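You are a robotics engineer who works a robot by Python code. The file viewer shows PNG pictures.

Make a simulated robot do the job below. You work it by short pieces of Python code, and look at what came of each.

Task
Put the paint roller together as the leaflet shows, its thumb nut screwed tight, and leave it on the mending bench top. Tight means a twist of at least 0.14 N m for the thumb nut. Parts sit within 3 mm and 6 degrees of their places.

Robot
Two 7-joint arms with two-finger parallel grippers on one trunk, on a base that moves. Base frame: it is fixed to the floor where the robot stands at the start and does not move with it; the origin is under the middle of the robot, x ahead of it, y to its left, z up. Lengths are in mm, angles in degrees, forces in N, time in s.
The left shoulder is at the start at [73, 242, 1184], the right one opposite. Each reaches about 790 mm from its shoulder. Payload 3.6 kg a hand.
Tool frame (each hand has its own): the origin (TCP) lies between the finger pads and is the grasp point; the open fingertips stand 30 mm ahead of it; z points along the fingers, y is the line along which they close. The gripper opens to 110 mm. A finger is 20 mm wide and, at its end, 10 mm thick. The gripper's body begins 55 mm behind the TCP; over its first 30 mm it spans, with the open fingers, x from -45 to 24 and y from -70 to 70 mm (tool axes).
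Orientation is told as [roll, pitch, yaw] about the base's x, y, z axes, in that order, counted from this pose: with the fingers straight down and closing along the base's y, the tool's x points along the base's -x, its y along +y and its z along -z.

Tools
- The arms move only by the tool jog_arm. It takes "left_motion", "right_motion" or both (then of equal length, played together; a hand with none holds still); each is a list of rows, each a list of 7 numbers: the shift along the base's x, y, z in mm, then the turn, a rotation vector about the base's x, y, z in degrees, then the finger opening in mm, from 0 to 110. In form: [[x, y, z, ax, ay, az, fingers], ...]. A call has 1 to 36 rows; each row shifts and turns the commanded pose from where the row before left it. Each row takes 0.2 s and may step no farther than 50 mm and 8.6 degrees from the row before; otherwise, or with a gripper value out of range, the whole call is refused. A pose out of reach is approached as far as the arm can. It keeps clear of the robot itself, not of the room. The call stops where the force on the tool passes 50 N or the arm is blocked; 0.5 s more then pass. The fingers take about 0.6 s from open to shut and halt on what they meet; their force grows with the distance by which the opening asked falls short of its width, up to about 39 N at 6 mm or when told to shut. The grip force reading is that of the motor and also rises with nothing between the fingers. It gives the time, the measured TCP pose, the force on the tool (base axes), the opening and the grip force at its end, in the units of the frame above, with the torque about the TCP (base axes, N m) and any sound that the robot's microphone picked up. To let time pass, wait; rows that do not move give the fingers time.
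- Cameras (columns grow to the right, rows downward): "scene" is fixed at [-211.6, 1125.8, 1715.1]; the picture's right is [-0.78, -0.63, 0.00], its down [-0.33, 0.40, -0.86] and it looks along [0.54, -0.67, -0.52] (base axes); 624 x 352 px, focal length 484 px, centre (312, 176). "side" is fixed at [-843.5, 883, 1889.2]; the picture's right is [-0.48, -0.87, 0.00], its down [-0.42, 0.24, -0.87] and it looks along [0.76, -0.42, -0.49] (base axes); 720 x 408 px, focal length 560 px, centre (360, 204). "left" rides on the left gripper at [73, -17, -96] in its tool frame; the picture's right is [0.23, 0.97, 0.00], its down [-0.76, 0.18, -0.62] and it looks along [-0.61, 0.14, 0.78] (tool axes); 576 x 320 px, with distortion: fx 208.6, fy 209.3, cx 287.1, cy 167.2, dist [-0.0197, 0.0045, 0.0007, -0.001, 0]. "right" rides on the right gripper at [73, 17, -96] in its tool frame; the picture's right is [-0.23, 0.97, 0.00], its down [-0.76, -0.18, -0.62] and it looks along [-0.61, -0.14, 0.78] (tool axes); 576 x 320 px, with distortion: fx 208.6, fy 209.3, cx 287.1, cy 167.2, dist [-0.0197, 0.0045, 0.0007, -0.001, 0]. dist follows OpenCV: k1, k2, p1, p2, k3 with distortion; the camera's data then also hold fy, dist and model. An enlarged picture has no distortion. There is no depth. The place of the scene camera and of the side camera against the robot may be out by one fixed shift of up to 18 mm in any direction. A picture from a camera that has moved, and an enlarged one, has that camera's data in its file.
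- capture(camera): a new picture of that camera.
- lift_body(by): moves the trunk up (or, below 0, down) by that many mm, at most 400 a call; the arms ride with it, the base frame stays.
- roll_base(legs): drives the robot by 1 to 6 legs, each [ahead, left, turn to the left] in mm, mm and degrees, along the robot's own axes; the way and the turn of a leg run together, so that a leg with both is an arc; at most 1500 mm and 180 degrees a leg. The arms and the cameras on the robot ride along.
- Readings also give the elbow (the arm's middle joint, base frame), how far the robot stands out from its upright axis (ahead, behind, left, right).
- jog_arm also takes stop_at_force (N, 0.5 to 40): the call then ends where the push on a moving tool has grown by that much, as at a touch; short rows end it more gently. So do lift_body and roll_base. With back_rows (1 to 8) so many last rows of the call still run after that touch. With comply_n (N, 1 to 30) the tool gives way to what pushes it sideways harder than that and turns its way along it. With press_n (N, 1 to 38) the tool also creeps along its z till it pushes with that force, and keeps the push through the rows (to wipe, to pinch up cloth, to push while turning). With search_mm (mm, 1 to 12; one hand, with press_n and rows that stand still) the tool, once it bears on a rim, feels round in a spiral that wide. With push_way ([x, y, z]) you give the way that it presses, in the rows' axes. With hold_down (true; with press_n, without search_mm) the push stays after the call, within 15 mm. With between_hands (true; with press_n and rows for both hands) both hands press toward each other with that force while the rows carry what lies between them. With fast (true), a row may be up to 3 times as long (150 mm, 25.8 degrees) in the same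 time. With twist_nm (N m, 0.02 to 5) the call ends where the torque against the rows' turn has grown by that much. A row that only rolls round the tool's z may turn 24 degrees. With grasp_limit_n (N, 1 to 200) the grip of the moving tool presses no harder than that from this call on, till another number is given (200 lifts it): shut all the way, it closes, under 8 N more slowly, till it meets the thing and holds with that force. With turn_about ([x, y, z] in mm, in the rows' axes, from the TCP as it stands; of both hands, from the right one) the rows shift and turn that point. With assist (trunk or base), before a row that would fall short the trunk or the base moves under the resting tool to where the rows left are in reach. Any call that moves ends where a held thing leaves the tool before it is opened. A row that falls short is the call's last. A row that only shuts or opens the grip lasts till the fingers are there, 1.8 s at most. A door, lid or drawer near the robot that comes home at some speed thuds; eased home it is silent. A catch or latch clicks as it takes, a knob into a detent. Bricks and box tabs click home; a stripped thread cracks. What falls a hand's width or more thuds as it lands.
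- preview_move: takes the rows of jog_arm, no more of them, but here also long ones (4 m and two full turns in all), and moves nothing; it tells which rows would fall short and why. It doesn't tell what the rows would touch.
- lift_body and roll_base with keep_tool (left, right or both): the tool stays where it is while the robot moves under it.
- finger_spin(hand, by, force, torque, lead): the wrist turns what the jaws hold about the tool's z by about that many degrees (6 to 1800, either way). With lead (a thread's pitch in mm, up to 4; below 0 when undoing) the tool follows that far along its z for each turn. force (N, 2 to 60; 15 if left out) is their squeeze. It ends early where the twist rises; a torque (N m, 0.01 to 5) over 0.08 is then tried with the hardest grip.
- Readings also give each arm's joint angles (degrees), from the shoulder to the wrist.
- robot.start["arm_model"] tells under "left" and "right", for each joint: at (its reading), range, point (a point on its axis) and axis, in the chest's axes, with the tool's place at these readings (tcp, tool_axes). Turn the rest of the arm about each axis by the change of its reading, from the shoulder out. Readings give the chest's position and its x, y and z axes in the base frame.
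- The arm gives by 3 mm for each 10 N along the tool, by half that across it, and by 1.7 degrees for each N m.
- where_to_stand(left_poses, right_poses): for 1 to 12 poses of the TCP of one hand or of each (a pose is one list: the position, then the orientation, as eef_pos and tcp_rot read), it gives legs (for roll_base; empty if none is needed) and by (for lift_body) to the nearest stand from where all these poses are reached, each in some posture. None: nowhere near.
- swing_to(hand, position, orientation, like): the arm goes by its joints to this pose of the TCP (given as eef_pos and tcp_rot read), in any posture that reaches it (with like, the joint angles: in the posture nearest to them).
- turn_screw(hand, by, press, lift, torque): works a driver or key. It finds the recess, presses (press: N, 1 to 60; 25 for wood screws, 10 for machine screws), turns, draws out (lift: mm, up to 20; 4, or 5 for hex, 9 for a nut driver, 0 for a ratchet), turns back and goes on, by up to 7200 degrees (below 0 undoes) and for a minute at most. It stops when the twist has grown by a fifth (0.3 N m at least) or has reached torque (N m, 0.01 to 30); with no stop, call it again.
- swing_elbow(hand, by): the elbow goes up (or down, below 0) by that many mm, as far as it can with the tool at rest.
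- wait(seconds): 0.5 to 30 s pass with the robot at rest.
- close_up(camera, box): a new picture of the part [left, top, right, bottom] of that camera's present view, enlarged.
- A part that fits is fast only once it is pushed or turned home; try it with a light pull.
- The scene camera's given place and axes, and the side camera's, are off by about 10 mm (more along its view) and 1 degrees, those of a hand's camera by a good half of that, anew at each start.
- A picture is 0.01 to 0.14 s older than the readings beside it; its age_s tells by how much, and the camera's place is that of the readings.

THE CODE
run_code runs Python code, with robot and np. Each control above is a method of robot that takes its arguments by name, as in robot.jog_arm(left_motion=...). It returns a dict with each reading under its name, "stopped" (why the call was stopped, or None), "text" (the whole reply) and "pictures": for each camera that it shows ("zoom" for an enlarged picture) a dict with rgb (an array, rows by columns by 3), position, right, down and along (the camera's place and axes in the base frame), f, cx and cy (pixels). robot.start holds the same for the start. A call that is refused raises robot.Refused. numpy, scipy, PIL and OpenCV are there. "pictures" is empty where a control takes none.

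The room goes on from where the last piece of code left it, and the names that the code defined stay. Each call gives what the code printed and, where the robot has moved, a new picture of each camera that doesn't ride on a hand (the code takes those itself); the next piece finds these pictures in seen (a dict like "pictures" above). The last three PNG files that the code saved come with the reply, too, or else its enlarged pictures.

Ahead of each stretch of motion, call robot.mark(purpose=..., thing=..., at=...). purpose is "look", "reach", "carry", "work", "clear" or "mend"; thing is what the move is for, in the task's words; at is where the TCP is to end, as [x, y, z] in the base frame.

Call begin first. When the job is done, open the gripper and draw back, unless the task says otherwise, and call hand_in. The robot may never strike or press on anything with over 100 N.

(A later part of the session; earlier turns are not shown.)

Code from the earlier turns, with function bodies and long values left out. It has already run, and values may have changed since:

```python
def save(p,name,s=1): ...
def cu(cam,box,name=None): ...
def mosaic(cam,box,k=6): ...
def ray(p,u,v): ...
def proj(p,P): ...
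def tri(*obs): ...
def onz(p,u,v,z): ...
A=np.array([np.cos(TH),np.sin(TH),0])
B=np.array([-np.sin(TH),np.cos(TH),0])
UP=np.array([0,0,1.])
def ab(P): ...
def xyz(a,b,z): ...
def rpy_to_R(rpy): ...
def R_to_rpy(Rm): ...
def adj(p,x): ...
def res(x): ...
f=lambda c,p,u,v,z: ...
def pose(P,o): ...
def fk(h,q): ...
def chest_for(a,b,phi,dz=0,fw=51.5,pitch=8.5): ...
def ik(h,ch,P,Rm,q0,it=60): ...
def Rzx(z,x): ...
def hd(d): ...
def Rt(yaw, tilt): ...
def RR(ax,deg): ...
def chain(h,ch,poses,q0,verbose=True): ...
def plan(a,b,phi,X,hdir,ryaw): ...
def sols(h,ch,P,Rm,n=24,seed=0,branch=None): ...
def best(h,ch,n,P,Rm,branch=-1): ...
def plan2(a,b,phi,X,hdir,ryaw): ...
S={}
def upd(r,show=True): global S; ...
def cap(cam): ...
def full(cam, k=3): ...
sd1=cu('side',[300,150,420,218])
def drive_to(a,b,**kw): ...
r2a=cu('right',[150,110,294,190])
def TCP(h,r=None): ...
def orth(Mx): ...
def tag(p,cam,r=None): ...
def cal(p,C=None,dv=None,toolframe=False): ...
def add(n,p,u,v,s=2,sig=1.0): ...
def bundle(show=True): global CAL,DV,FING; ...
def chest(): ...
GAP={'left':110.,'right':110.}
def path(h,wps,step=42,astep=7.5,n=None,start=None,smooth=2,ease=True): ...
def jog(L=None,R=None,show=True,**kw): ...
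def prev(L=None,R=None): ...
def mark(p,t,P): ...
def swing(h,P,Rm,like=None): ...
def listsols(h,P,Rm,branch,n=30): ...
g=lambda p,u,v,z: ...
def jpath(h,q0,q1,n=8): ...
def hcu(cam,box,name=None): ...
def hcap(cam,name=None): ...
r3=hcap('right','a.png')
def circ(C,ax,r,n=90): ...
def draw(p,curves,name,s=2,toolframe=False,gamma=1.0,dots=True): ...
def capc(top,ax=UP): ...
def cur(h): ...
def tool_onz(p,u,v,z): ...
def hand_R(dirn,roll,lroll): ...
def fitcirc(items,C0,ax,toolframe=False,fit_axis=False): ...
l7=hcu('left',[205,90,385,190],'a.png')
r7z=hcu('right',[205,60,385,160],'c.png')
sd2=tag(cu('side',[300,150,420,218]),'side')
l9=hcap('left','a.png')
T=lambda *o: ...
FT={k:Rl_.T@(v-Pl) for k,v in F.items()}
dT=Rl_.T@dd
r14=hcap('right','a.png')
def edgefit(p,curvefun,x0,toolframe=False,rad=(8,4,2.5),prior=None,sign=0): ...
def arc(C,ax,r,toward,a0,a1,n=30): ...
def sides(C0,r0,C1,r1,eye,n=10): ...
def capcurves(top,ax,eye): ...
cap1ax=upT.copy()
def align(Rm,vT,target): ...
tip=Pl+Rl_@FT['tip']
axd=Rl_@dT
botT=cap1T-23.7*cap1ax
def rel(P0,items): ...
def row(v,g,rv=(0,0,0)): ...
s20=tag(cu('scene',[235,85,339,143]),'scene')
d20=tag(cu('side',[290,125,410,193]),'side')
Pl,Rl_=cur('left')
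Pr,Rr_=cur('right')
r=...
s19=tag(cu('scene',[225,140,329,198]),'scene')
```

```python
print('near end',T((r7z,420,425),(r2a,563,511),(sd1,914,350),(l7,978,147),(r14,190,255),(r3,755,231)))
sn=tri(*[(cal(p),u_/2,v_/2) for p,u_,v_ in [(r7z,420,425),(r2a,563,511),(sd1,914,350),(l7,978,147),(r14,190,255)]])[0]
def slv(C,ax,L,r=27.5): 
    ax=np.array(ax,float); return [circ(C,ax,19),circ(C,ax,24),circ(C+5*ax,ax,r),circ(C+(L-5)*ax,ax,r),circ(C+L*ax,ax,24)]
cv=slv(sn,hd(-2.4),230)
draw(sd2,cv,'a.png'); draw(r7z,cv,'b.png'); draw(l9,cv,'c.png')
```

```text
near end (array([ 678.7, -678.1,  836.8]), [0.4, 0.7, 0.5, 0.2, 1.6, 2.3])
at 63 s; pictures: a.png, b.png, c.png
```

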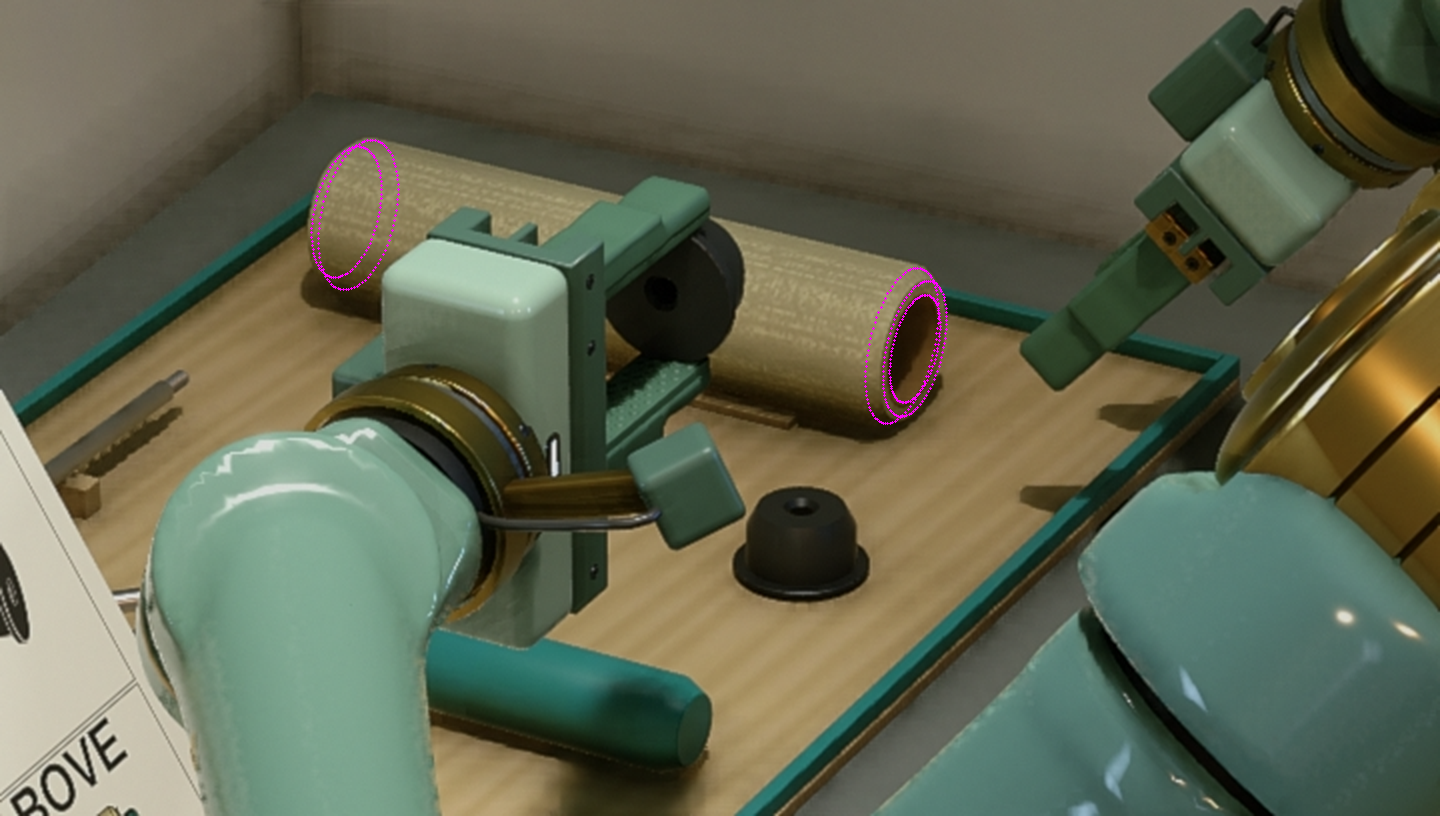

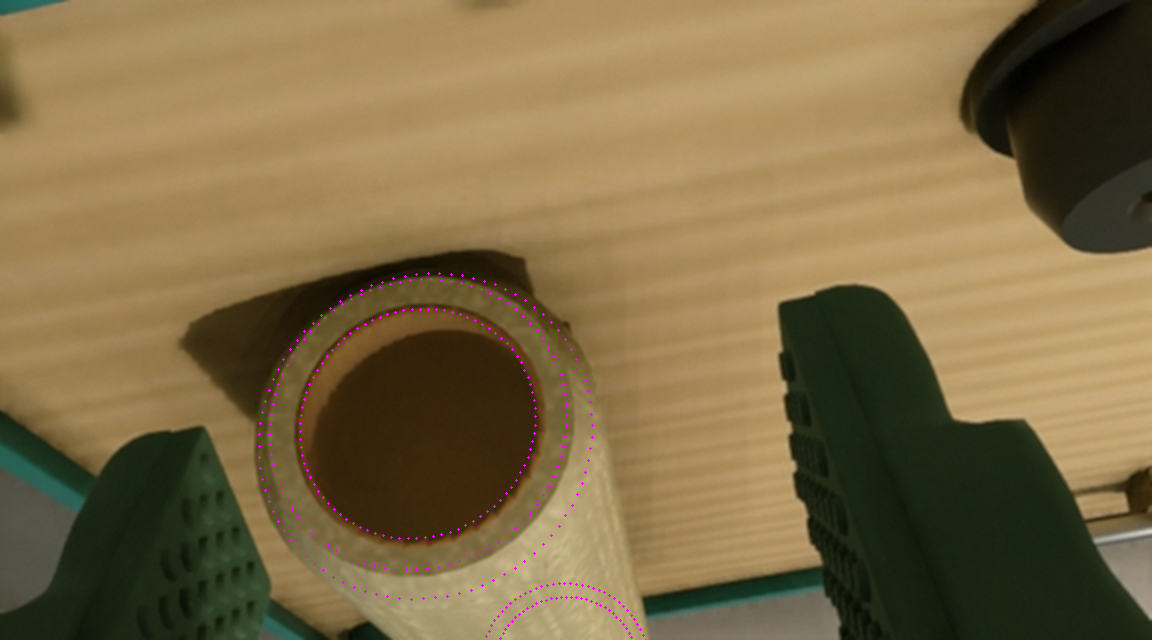

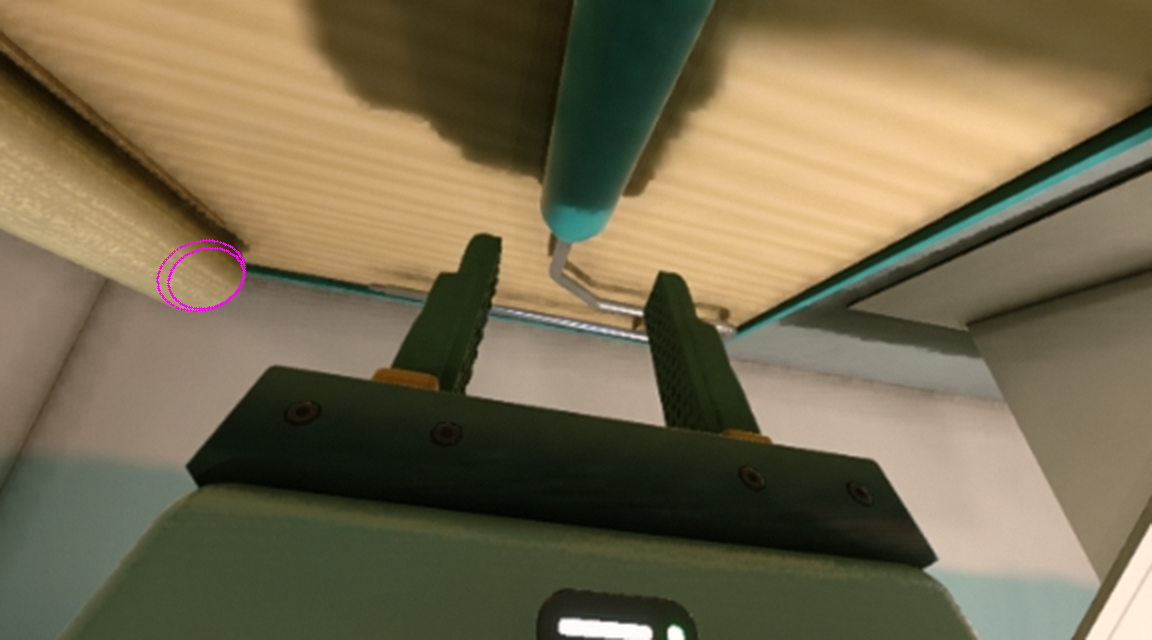

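```python
sn[2]=836.3; sax=hd(-2.4); TS=15; GS=110
Rs=Rt(-2.4,TS); Ps=sn+GS*sax-Rs@[0,0,12]
Pr,Rr_=cur('right')
w=[(Pr-Rr_@[0,0,45]+[0,0,5],Rr_,46),(xyz(715,-540,935),Rt(35,32),65),(xyz(750,-665,935),Rt(3,22),80),(Ps+[0,0,62]-14*A,Rs,80)]
GAP['right']=46; rowsS=path('right',w,start=(Pr,Rr_),smooth=1); print(len(rowsS))
prev(R=rowsS+path('right',[(Ps,Rs)],start=w[-1][:2]))
Rtop=Rt(60,90+TS); Ptop=tip+(GS+15)*UP-Rtop@[0,0,12]
W=[(str(i),)+x[:2] for i,x in enumerate(w)]+[('grip',Ps,Rs),('lift',Ps+[0,0,60]-25*A,Rs),('m1',xyz(750,-630,1030),Rt(15,50)),('m2',xyz(730,-530,1170),Rt(38,85)),('m3',Ptop-70*hd(80),Rt(54,102)),('top',Ptop,Rtop),('down',Ptop-[0,0,263],Rtop),('out',Ptop-[0,0,255]-60*hd(60),Rtop)]
chain('right',chest(),W,S['right_joint angles'])
```

```text
12
every row is in reach
r 0        True 0 [ 44.  18. -34.  96.  81. -91.   0.] elbow [ 372. -627.  950.]
r 1        True 0 [  50.   29.  -30.   92.   83. -101.   21.] elbow [ 377. -686.  991.]
r 2        True 0 [  60.   30.  -30.   74.   76. -108.   41.] elbow [ 402. -696. 1030.]
r 3        True 0 [  67.   24.  -32.   53.   72. -105.   37.] elbow [ 436. -669. 1055.]
r grip     True 0 [ 69.  19. -34.  36.  65. -89.  24.] elbow [ 451. -643. 1057.]
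r lift     True 0 [  65.   26.  -30.   58.   73. -108.   39.] elbow [ 426. -676. 1044.]
r m1       True 0 [ 51.  35. -19.  96.  73. -88.  27.] elbow [ 363. -718. 1008.]
r m2       True 0 [ 49.  27. -10. 105.  86. -65.   0.] elbow [ 373. -688.  989.]
r m3       True 0 [ 45.  16. -11. 111.  96. -57. -13.] elbow [ 379. -630.  957.]
r top      True 0 [ 47.   7. -16. 105.  96. -55. -21.] elbow [ 400. -581.  959.]
r down     True 0 [ 26.  -1.  -9.  78. 124. -67. -74.] elbow [ 312. -530.  896.]
r out      True 0 [ 21.   6.  -6.  87. 128. -70. -69.] elbow [ 282. -564.  887.]
at 63 s; pictures: scene, side
```

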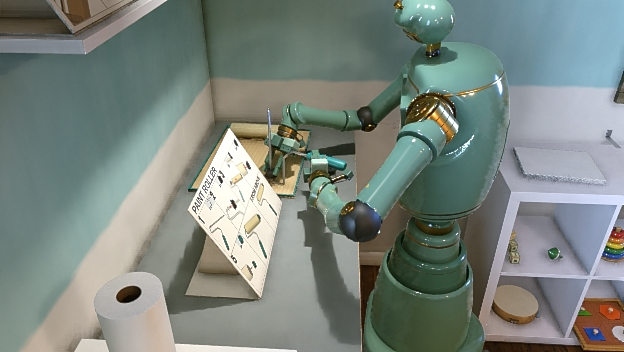

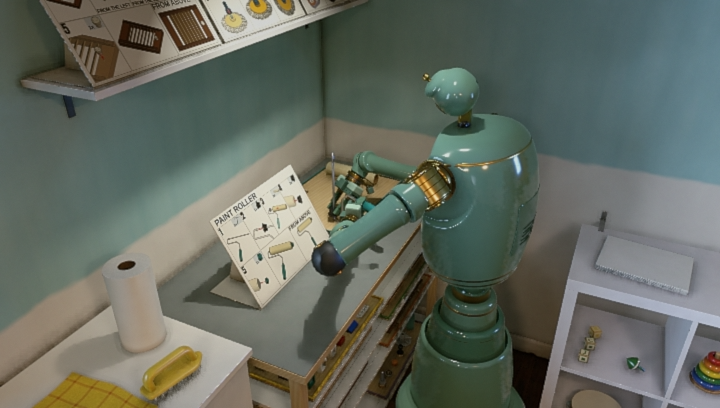

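```python
TS=12; GS=112; Rs=Rt(-2.4,TS); Ps=sn+GS*sax-Rs@[0,0,12]
w=[(Pr-Rr_@[0,0,58]-8*hd(60),Rr_,46),(xyz(715,-545,935),Rt(35,32),65),(xyz(752,-665,935),Rt(3,20),80),(Ps+[0,0,62]-13*A,Rs,80)]
GAP['right']=46; rowsS=path('right',w,start=(Pr,Rr_),smooth=1,step=36)
prev(R=rowsS+path('right',[(Ps,Rs)],start=w[-1][:2]))
mark('clear','end cap',w[0][0])
r=jog(R=[[0,0,0,0,0,0,46]],show=False)
mark('reach','sleeve',Ps)
r=jog(R=rowsS)
r21=hcap('right'); draw(r21,slv(sn,sax,230,28.2)+[circ(sn+t*sax,sax,28.2) for t in (60,112,170)],'a.png')
r21n=hcu('right',[190,130,298,190],'b.png'); s21=tag(cu('scene',[225,140,329,198]),'scene'); save(s21,'c.png',2)
```

```text
every row is in reach
t 67.2 stopped: None
l [ 542.  -255.5  948.2] rot [-90.5, -0.2, 45.0] F [-0.3, 0.5, -3.8] T [0.07, -0.04, 0.0] gap 31.2 grip 38.8 
   q [ 55.  58. -89. 119.  30.  22.  99.] elb [ 416.9  182.1 1054.7]
r [ 776.4 -683.9  910.9] rot [-0.1, -11.8, 32.5] F [0.6, 0.2, 0.6] T [-0.04, -0.02, -0.01] gap 79.4 grip 0.0 
   q [  71.   22.  -34.   46.   74. -106.   36.] elb [ 450.5 -659.6 1070.2]
base [ 143.7 -274.1] phi -6.7 out [707.0, 314.0, 553.0, 416.0] chest [ 198.8 -283.4 1186.3]
right joints allow a turn about the tool's z of: [140.0, -200.0]
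at 67 s; pictures: scene, side, a.png, b.png, c.png
```

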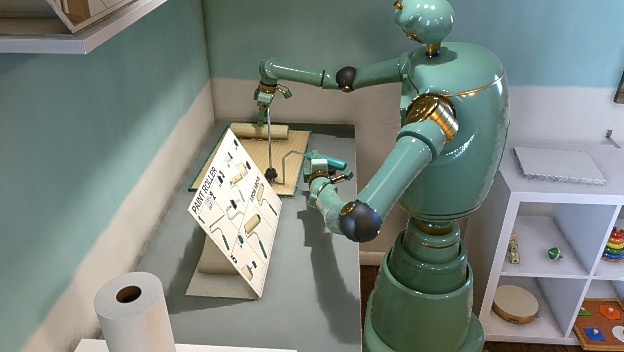

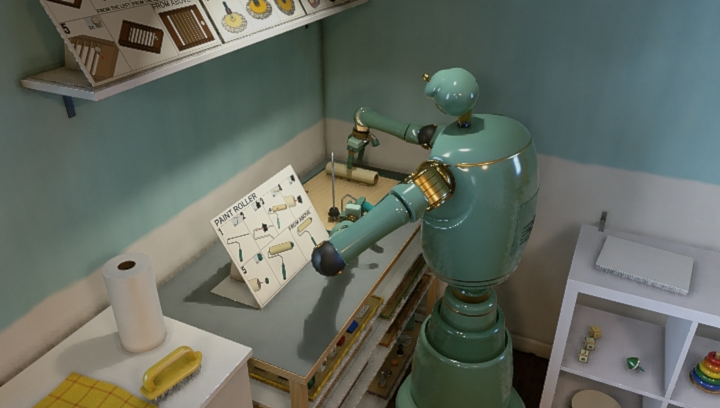

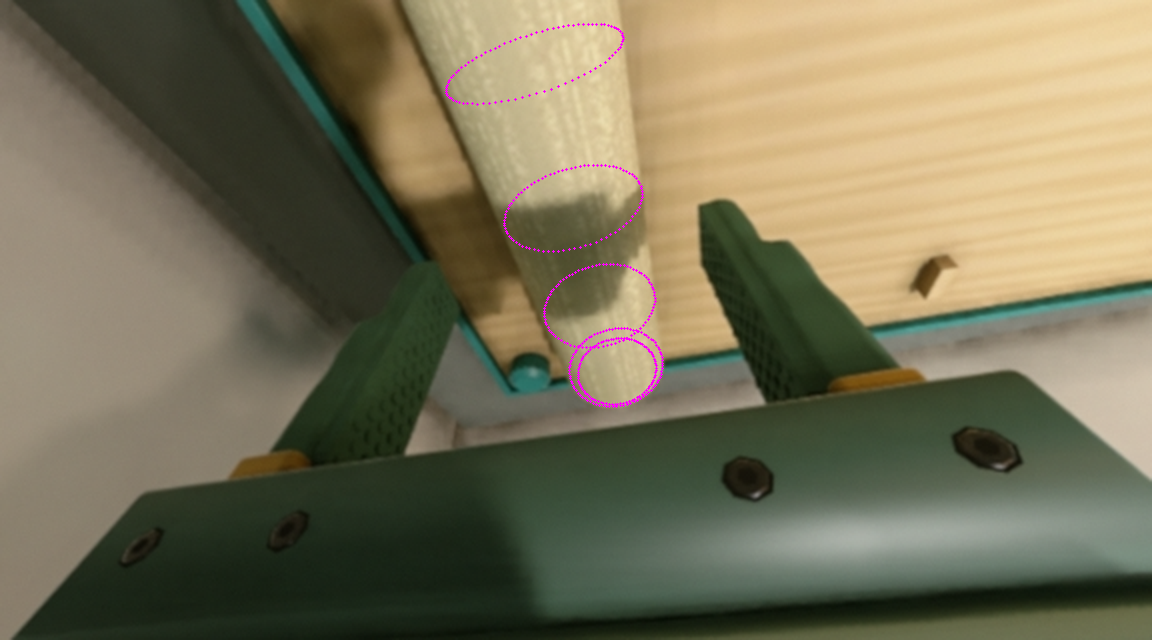

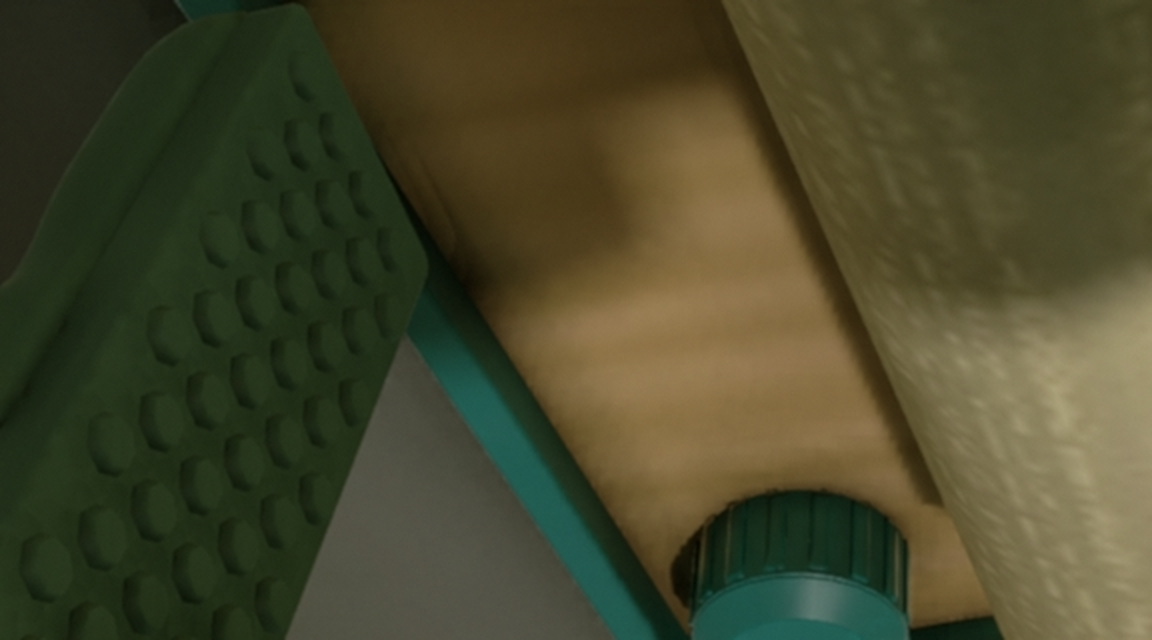

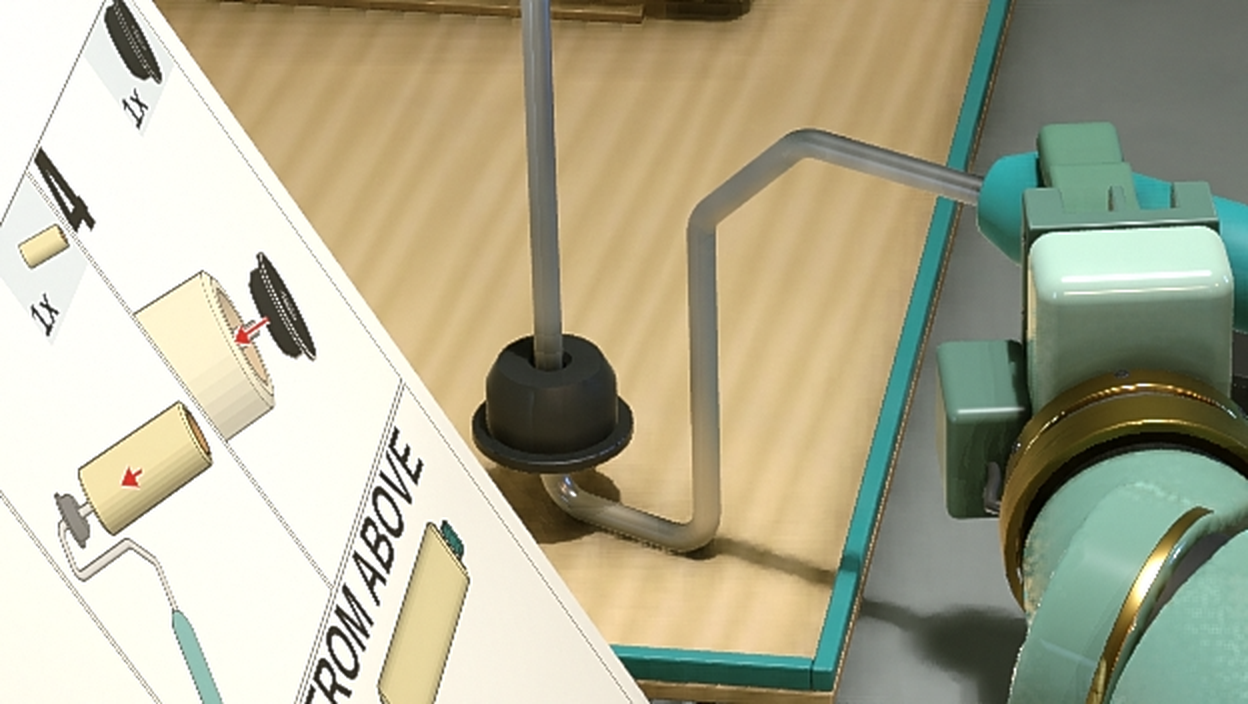

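```python
r21n=hcu('right',[218,160,314,213],'a.png')
st0=cur('right'); mark('reach','sleeve',Ps)
r=jog(R=path('right',[(Ps,Rs,74)],start=st0,step=22),show=False); print(r['stopped'],r['right_contact_force'])
r22n=hcu('right',[208,185,304,238],'b.png')
r=jog(R=[[0,0,0,0,0,0,0]],grasp_limit_n=28)
Pr,Rr_=cur('right'); r22=hcap('right'); draw(r22,slv(sn,sax,230,28.2)+[circ(sn+t*sax,sax,28.2) for t in (60,112,170)],'c.png')
```

```text
None [0.7, -0.2, 0.0]
t 69.9 stopped: None
l [ 542.  -255.6  948.3] rot [-90.4, -0.2, 45.0] F [-0.3, 0.0, -2.4] T [0.03, -0.05, 0.0] gap 31.2 grip 38.6 
   q [ 55.  58. -89. 120.  30.  22.  99.] elb [ 417.   184.2 1054. ]
r [ 787.9 -683.3  847.8] rot [0.1, -12.1, 32.8] F [-0.6, -0.5, -0.7] T [0.0, 0.03, 0.01] gap 57.0 grip 25.9 
   q [ 74.  16. -37.  24.  66. -87.  20.] elb [ 466.2 -625.9 1080. ]
base [ 143.7 -274.1] phi -6.7 out [719.0, 314.0, 553.0, 391.0] chest [ 198.7 -283.7 1186.3]
right joints allow a turn about the tool's z of: [150.0, -190.0]
at 70 s; pictures: scene, side, a.png, b.png, c.png
```

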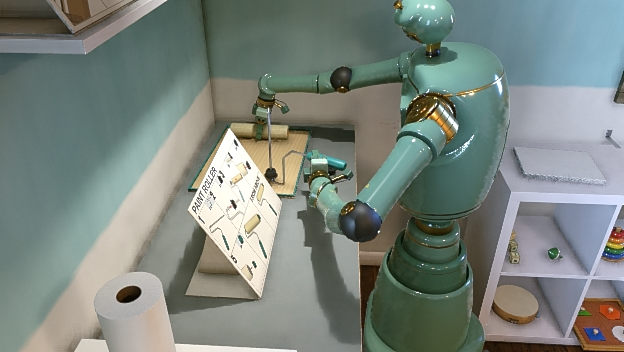

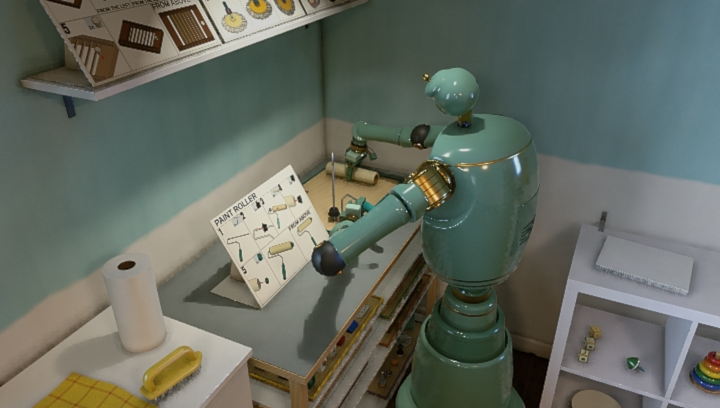

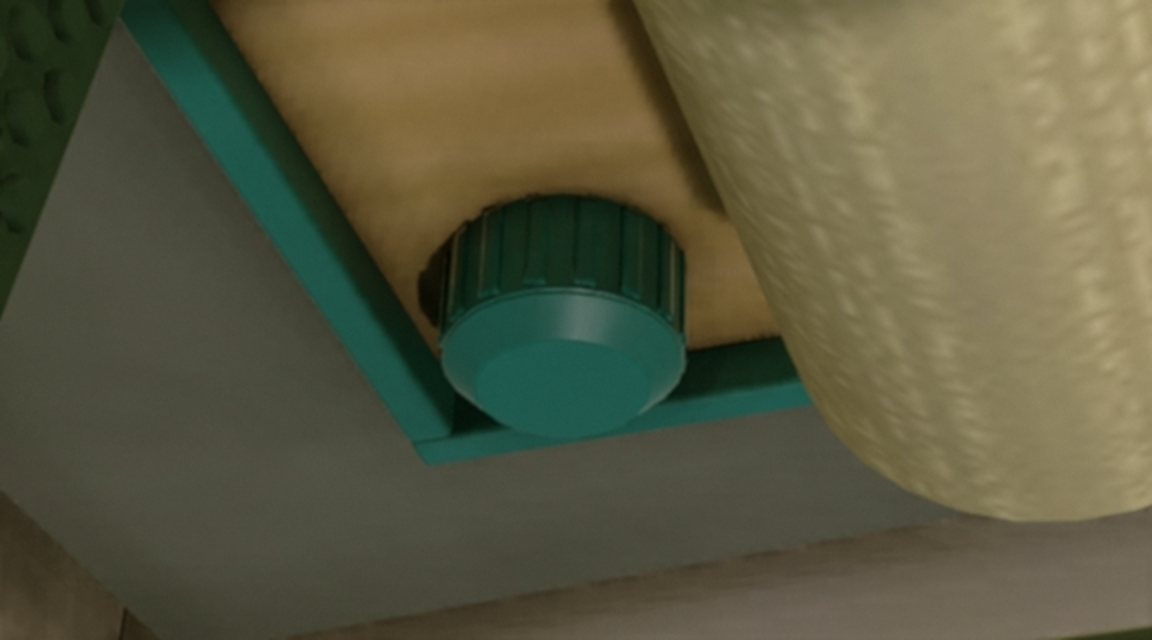

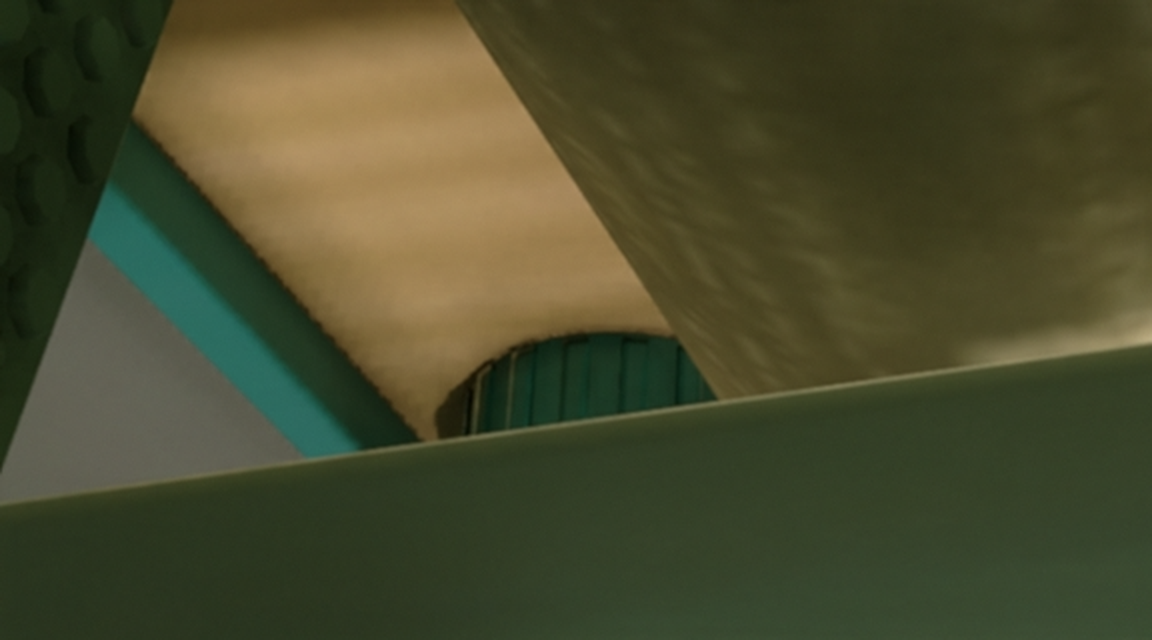

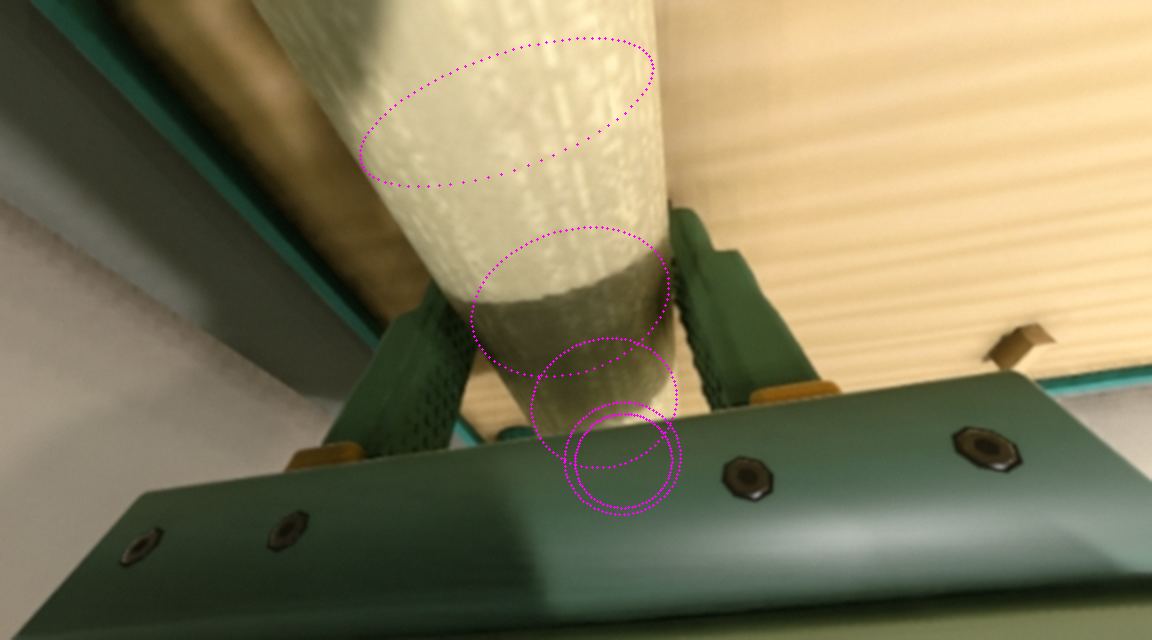

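```python
sBT=Rr_.T@(sn-Pr); sAT=Rr_.T@sax; print(sBT,sAT); sBT[1]=0; sAT[1]=0; sAT/=np.linalg.norm(sAT)
Pl,Rl_=cur('left'); tip=Pl+Rl_@FT['tip']; axd=Rl_@dT; print(ab(tip),axd)
tip=xyz(699.5,-350.5,1083.7)
Rtop=align(Rt(60,90+TS),sAT,axd); Ptop=tip+15*axd-Rtop@sBT
w=[(Pr+[0,0,45]-15*A,Rr_),(xyz(750,-635,1030),Rt(15,45)),(xyz(730,-540,1175),Rt(38,82)),(Ptop-75*hd(85)+[0,0,12],Rt(54,99)),(Ptop,Rtop)]
for P_,R_ in w: print(ab(P_+R_@sBT),ab(P_+R_@(sBT+230*sAT)))
rows=path('right',w,start=(Pr,Rr_),step=36,astep=7,smooth=1); print(len(rows)); prev(R=rows)
mark('carry','sleeve',Ptop)
r=jog(R=rows)
l23=hcu('left',[100,130,226,200],'a.png'); s23=tag(cu('scene',[200,20,400,133]),'scene'); save(s23,'b.png',2); r23=hcap('right')
draw(r23,[circ(sBT+t*sAT,sAT,28.7) for t in (60,112,170)],'c.png',toolframe=True)
```

```text
[109.66   0.05 -11.23] [-0.98 -0.    0.21]
[ 699.1 -349.9 1084. ] [-0.01  0.    1.  ]
[ 664.  -679.3  881.3] [ 893.9 -688.1  881.3]
[ 667.4 -657.1  960.4] [ 854.  -607.1 1085.3]
[ 709.2 -556.2 1068. ] [ 771.5 -507.6 1284. ]
[ 689.7 -429.7 1110.3] [ 697.  -419.6 1339.9]
[ 699.4 -350.4 1098.7] [ 697.9 -348.5 1328.7]
20
every row is in reach
t 74.3 stopped: None
l [ 541.9 -255.6  948.3] rot [-90.4, -0.2, 45.0] F [-0.7, -0.4, -2.1] T [0.07, 0.0, 0.0] gap 31.2 grip 39.4 
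   q [ 55.  58. -89. 119.  30.  22.  99.] elb [ 414.4  181.6 1052.6]
r [ 692.4 -359.7 1206.2] rot [-177.8, -78.0, -87.2] F [0.6, 0.9, -1.4] T [0.0, 0.01, 0.0] gap 57.0 grip 26.7 
   q [ 48.   7. -16. 106.  94. -58. -17.] elb [ 401.5 -583.4  964. ]
base [ 143.7 -274.1] phi -6.7 out [601.0, 314.0, 553.0, 332.0] chest [ 198.6 -283.5 1186.5]
right joints allow a turn about the tool's z of: [190.0, -150.0]
at 74 s; pictures: scene, side, a.png, b.png, c.png
```

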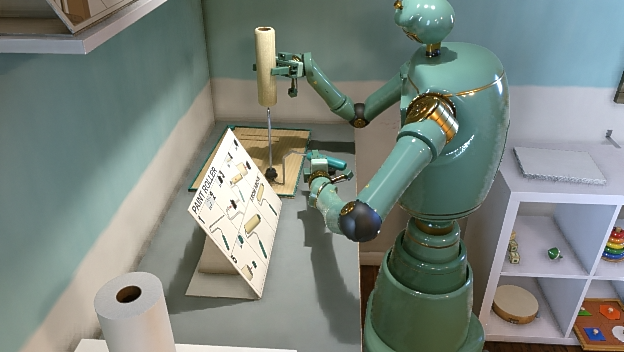

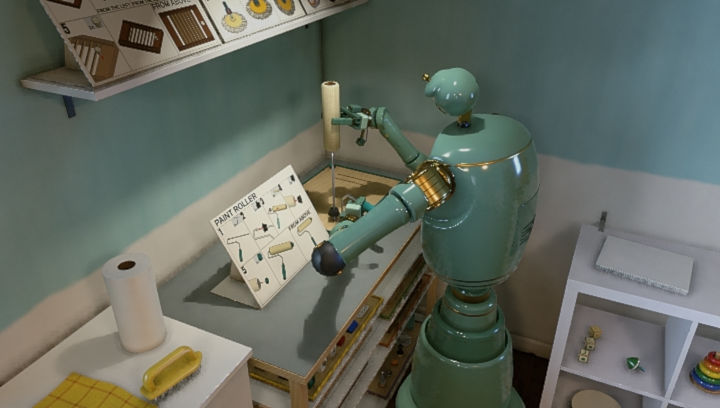

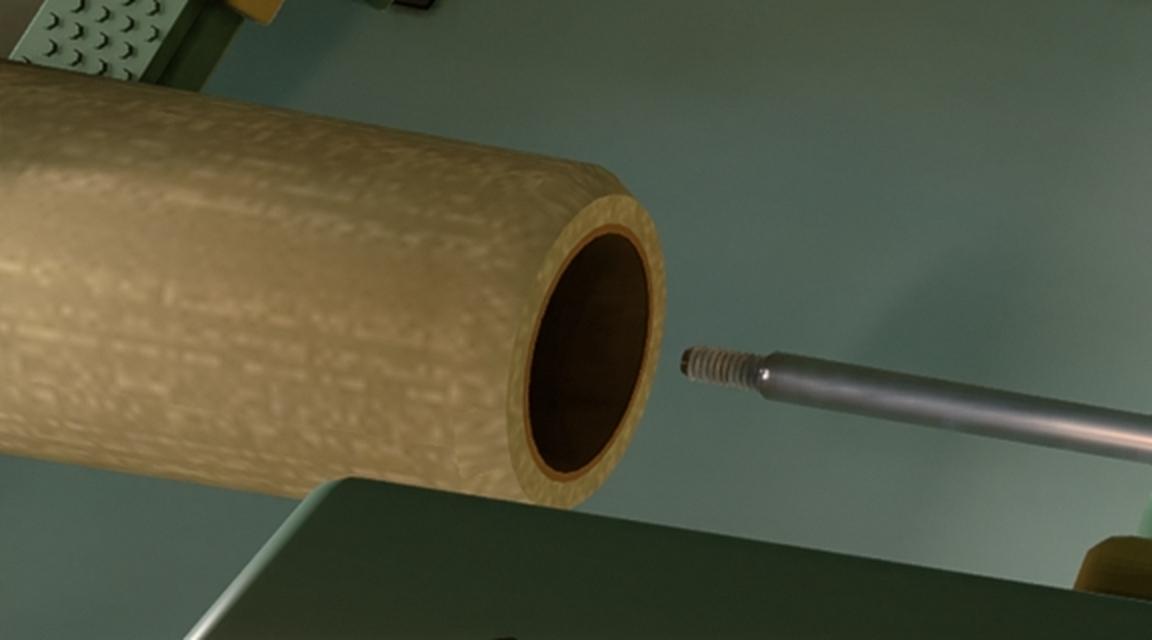

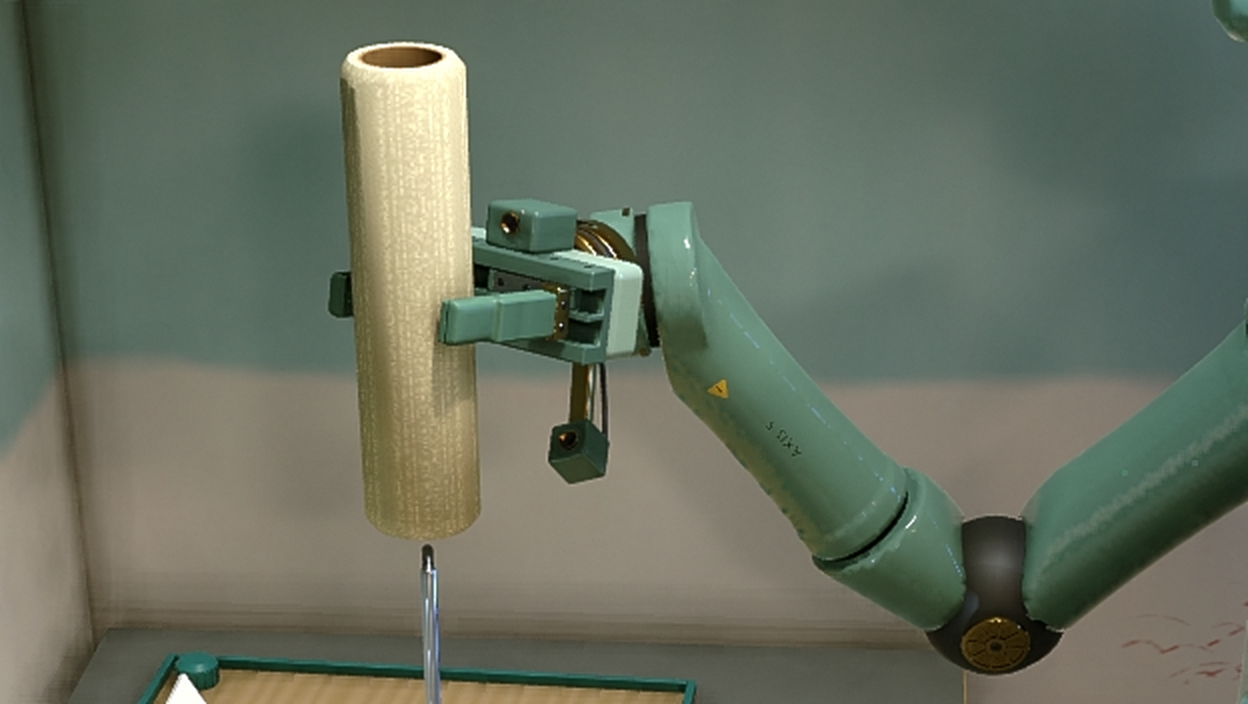

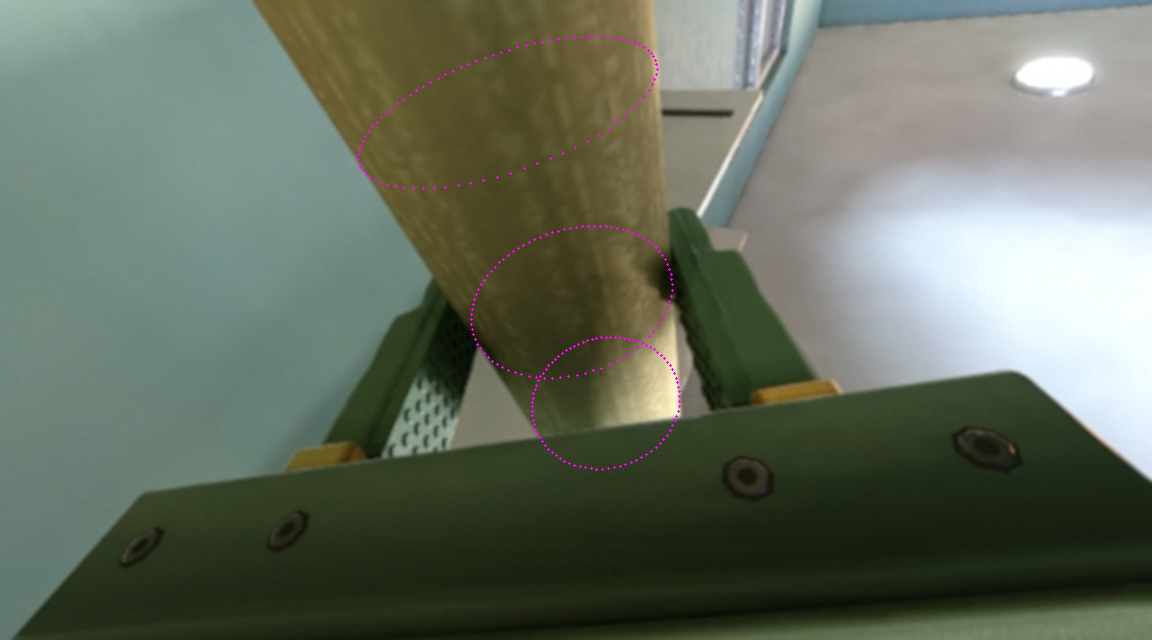

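```python
d,e=rel(tip,[(l23,(684,360),(588,352)),(s23,(427,547),(423,518))]); lat=d-(d@axd)*axd; print(ab(d),e,ab(lat))
mark('work','sleeve',Ptop-263*axd)
st0=cur('right')
rows=path('right',[(st0[0]-lat-228*axd,None)],start=st0,step=24); prev(R=rows+[row(-35*axd,0)])
r=jog(R=rows)
s24=tag(cu('scene',[225,140,329,198]),'scene'); save(s24,'a.png',2); d24=tag(cu('side',[285,165,405,233]),'side'); save(d24,'b.png',2); l24=hcu('left',[270,150,396,220],'c.png')
```

```text
[ 2.   0.  14.8] [-0.2 -0.3 -0.7  0.8] [ 2.1 -0.1  0. ]
every row is in reach
t 76.9 stopped: None
l [ 542.  -255.5  948.3] rot [-90.4, -0.2, 45.0] F [-0.7, 0.1, -2.3] T [0.06, -0.05, 0.04] gap 31.2 grip 39.0 
   q [ 55.  58. -89. 120.  30.  22.  99.] elb [ 414.1  184.6 1054.6]
r [ 690.1 -364.4  981.2] rot [-177.9, -78.1, -87.1] F [0.7, -0.7, -0.3] T [-0.01, -0.03, 0.0] gap 57.0 grip 26.6 
   q [ 26.   1. -10.  88. 116. -64. -63.] elb [ 312.4 -540.5  894.6]
base [ 143.7 -274.1] phi -6.7 out [599.0, 314.0, 553.0, 297.0] chest [ 198.8 -283.5 1186.2]
right joints allow a turn about the tool's z of: [270.0, -110.0]
at 77 s; pictures: scene, side, a.png, b.png, c.png
```

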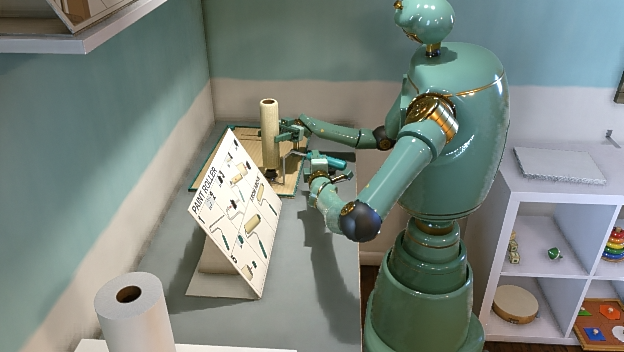

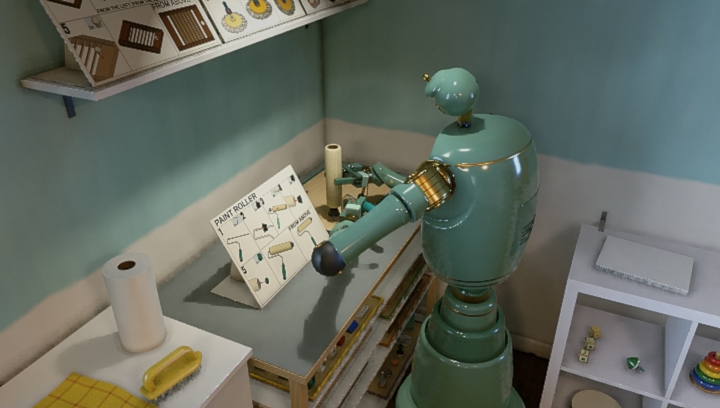

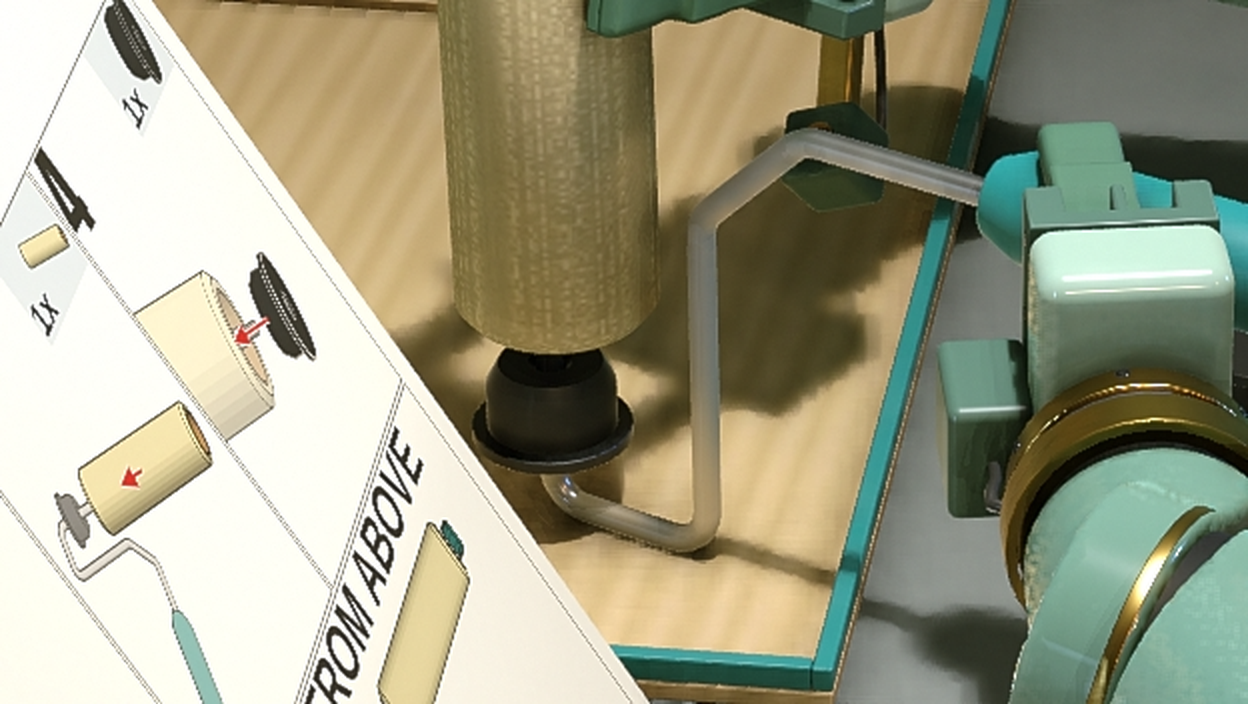

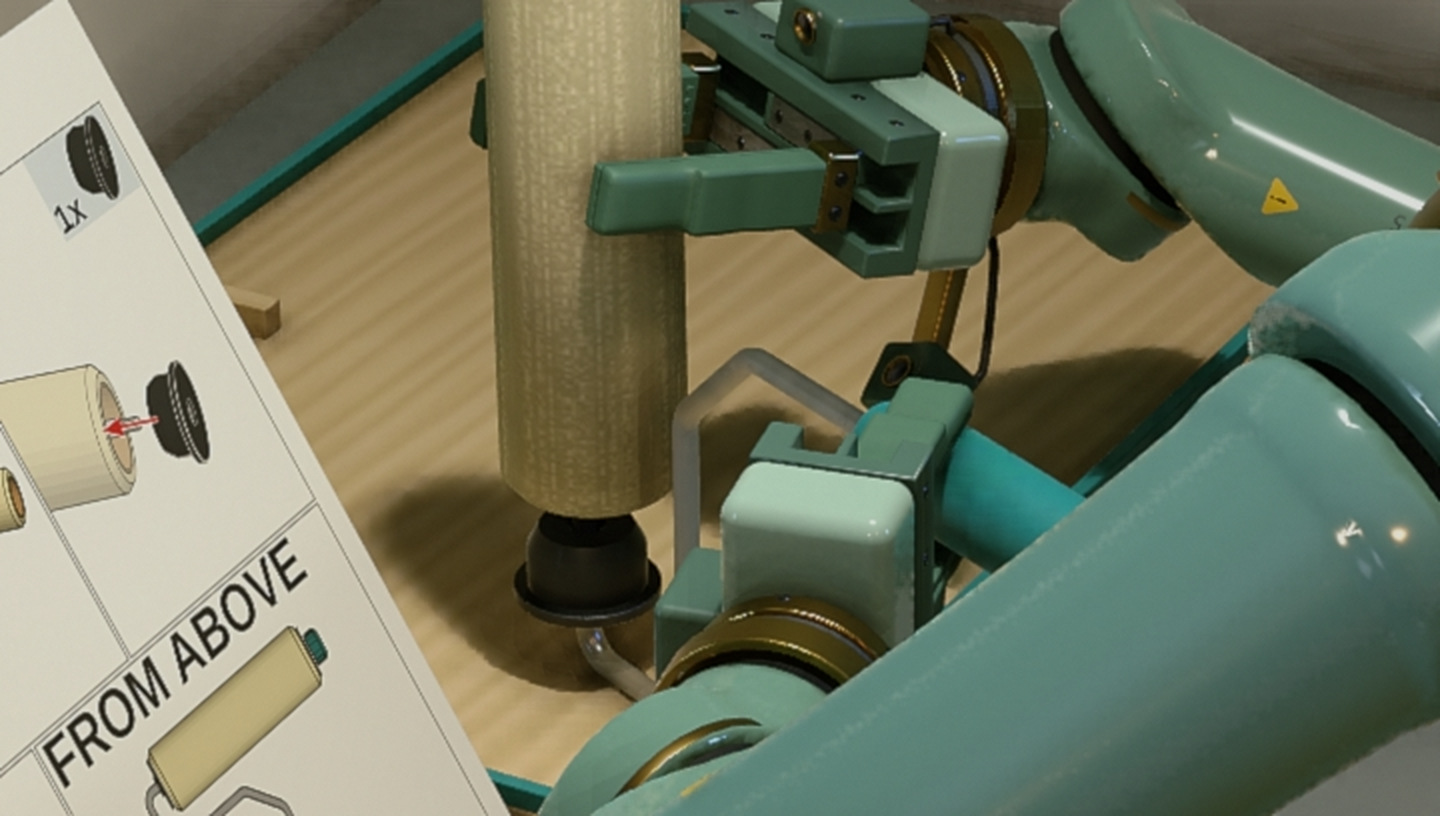

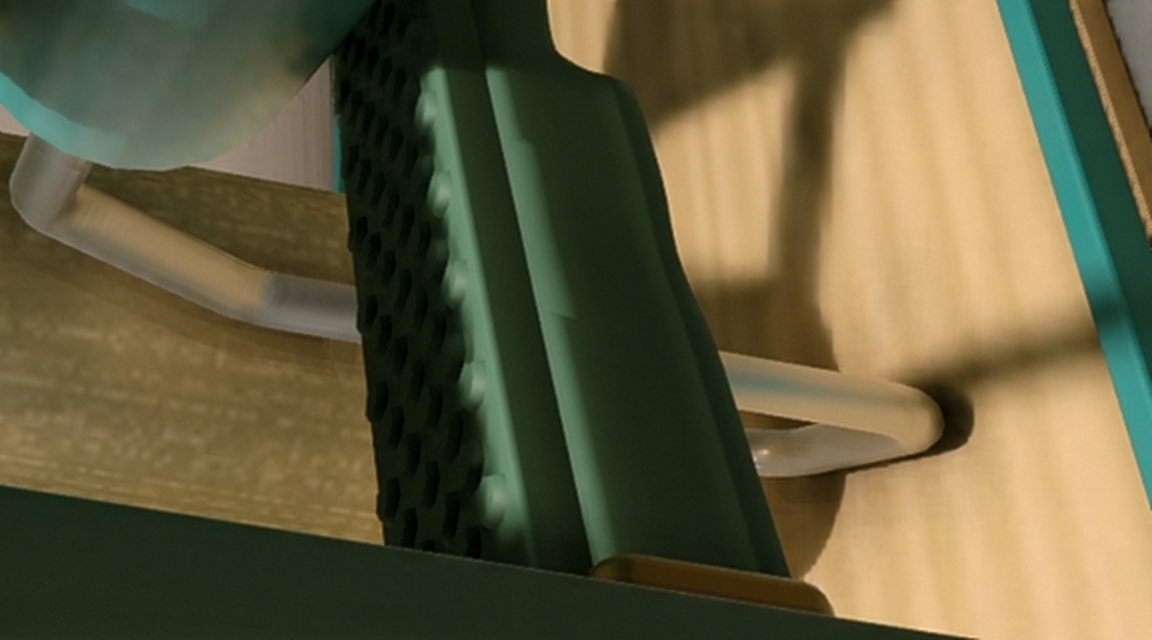

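```python
r=jog(R=[row(2.2*A+0.4*B-8*axd,0)]+[row(-5*axd,0)]*4+[row(-2.5*axd,0)]*7,stop_at_force=9)
s24=tag(cu('scene',[225,140,329,198]),'scene'); save(s24,'a.png',2); s24t=tag(cu('scene',[215,85,319,143]),'scene'); save(s24t,'b.png',2); l24=hcu('left',[120,130,246,200],'c.png')
Pr,Rr_=cur('right'); print(ab(Pr+Rr_@sBT))
```

```text
t 79.7 stopped: stopped in row 11 (right hand): the force on the tool changed by as much as was asked; the commanded pose now lies on the row's line, as far along as the tool got
l [ 541.8 -255.5  948.2] rot [-90.5, -0.3, 45.2] F [0.5, 0.2, -2.2] T [0.05, -0.01, 0.04] gap 31.2 grip 38.8 
   q [ 55.  58. -89. 120.  30.  22.  99.] elb [ 414.1  184.6 1054.6]
r [ 694.2 -362.5  945.2] rot [-177.3, -78.1, -87.6] F [0.1, -0.6, 1.7] T [0.0, -0.04, 0.01] gap 57.0 grip 26.1 
   q [ 26.  -1.  -8.  80. 120. -68. -70.] elb [ 312.3 -532.9  894.4]
base [ 143.7 -274.1] phi -6.7 out [603.0, 314.0, 553.0, 296.0] chest [ 198.5 -283.5 1186.2]
right joints allow a turn about the tool's z of: [270.0, -100.0]
stopped in row 11 (right hand): the force on the tool changed by as much as was asked; the commanded pose now lies on the row's line, as far along as the tool got
[ 701.4 -352.5  836.3]
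at 80 s; pictures: scene, side, a.png, b.png, c.png
```

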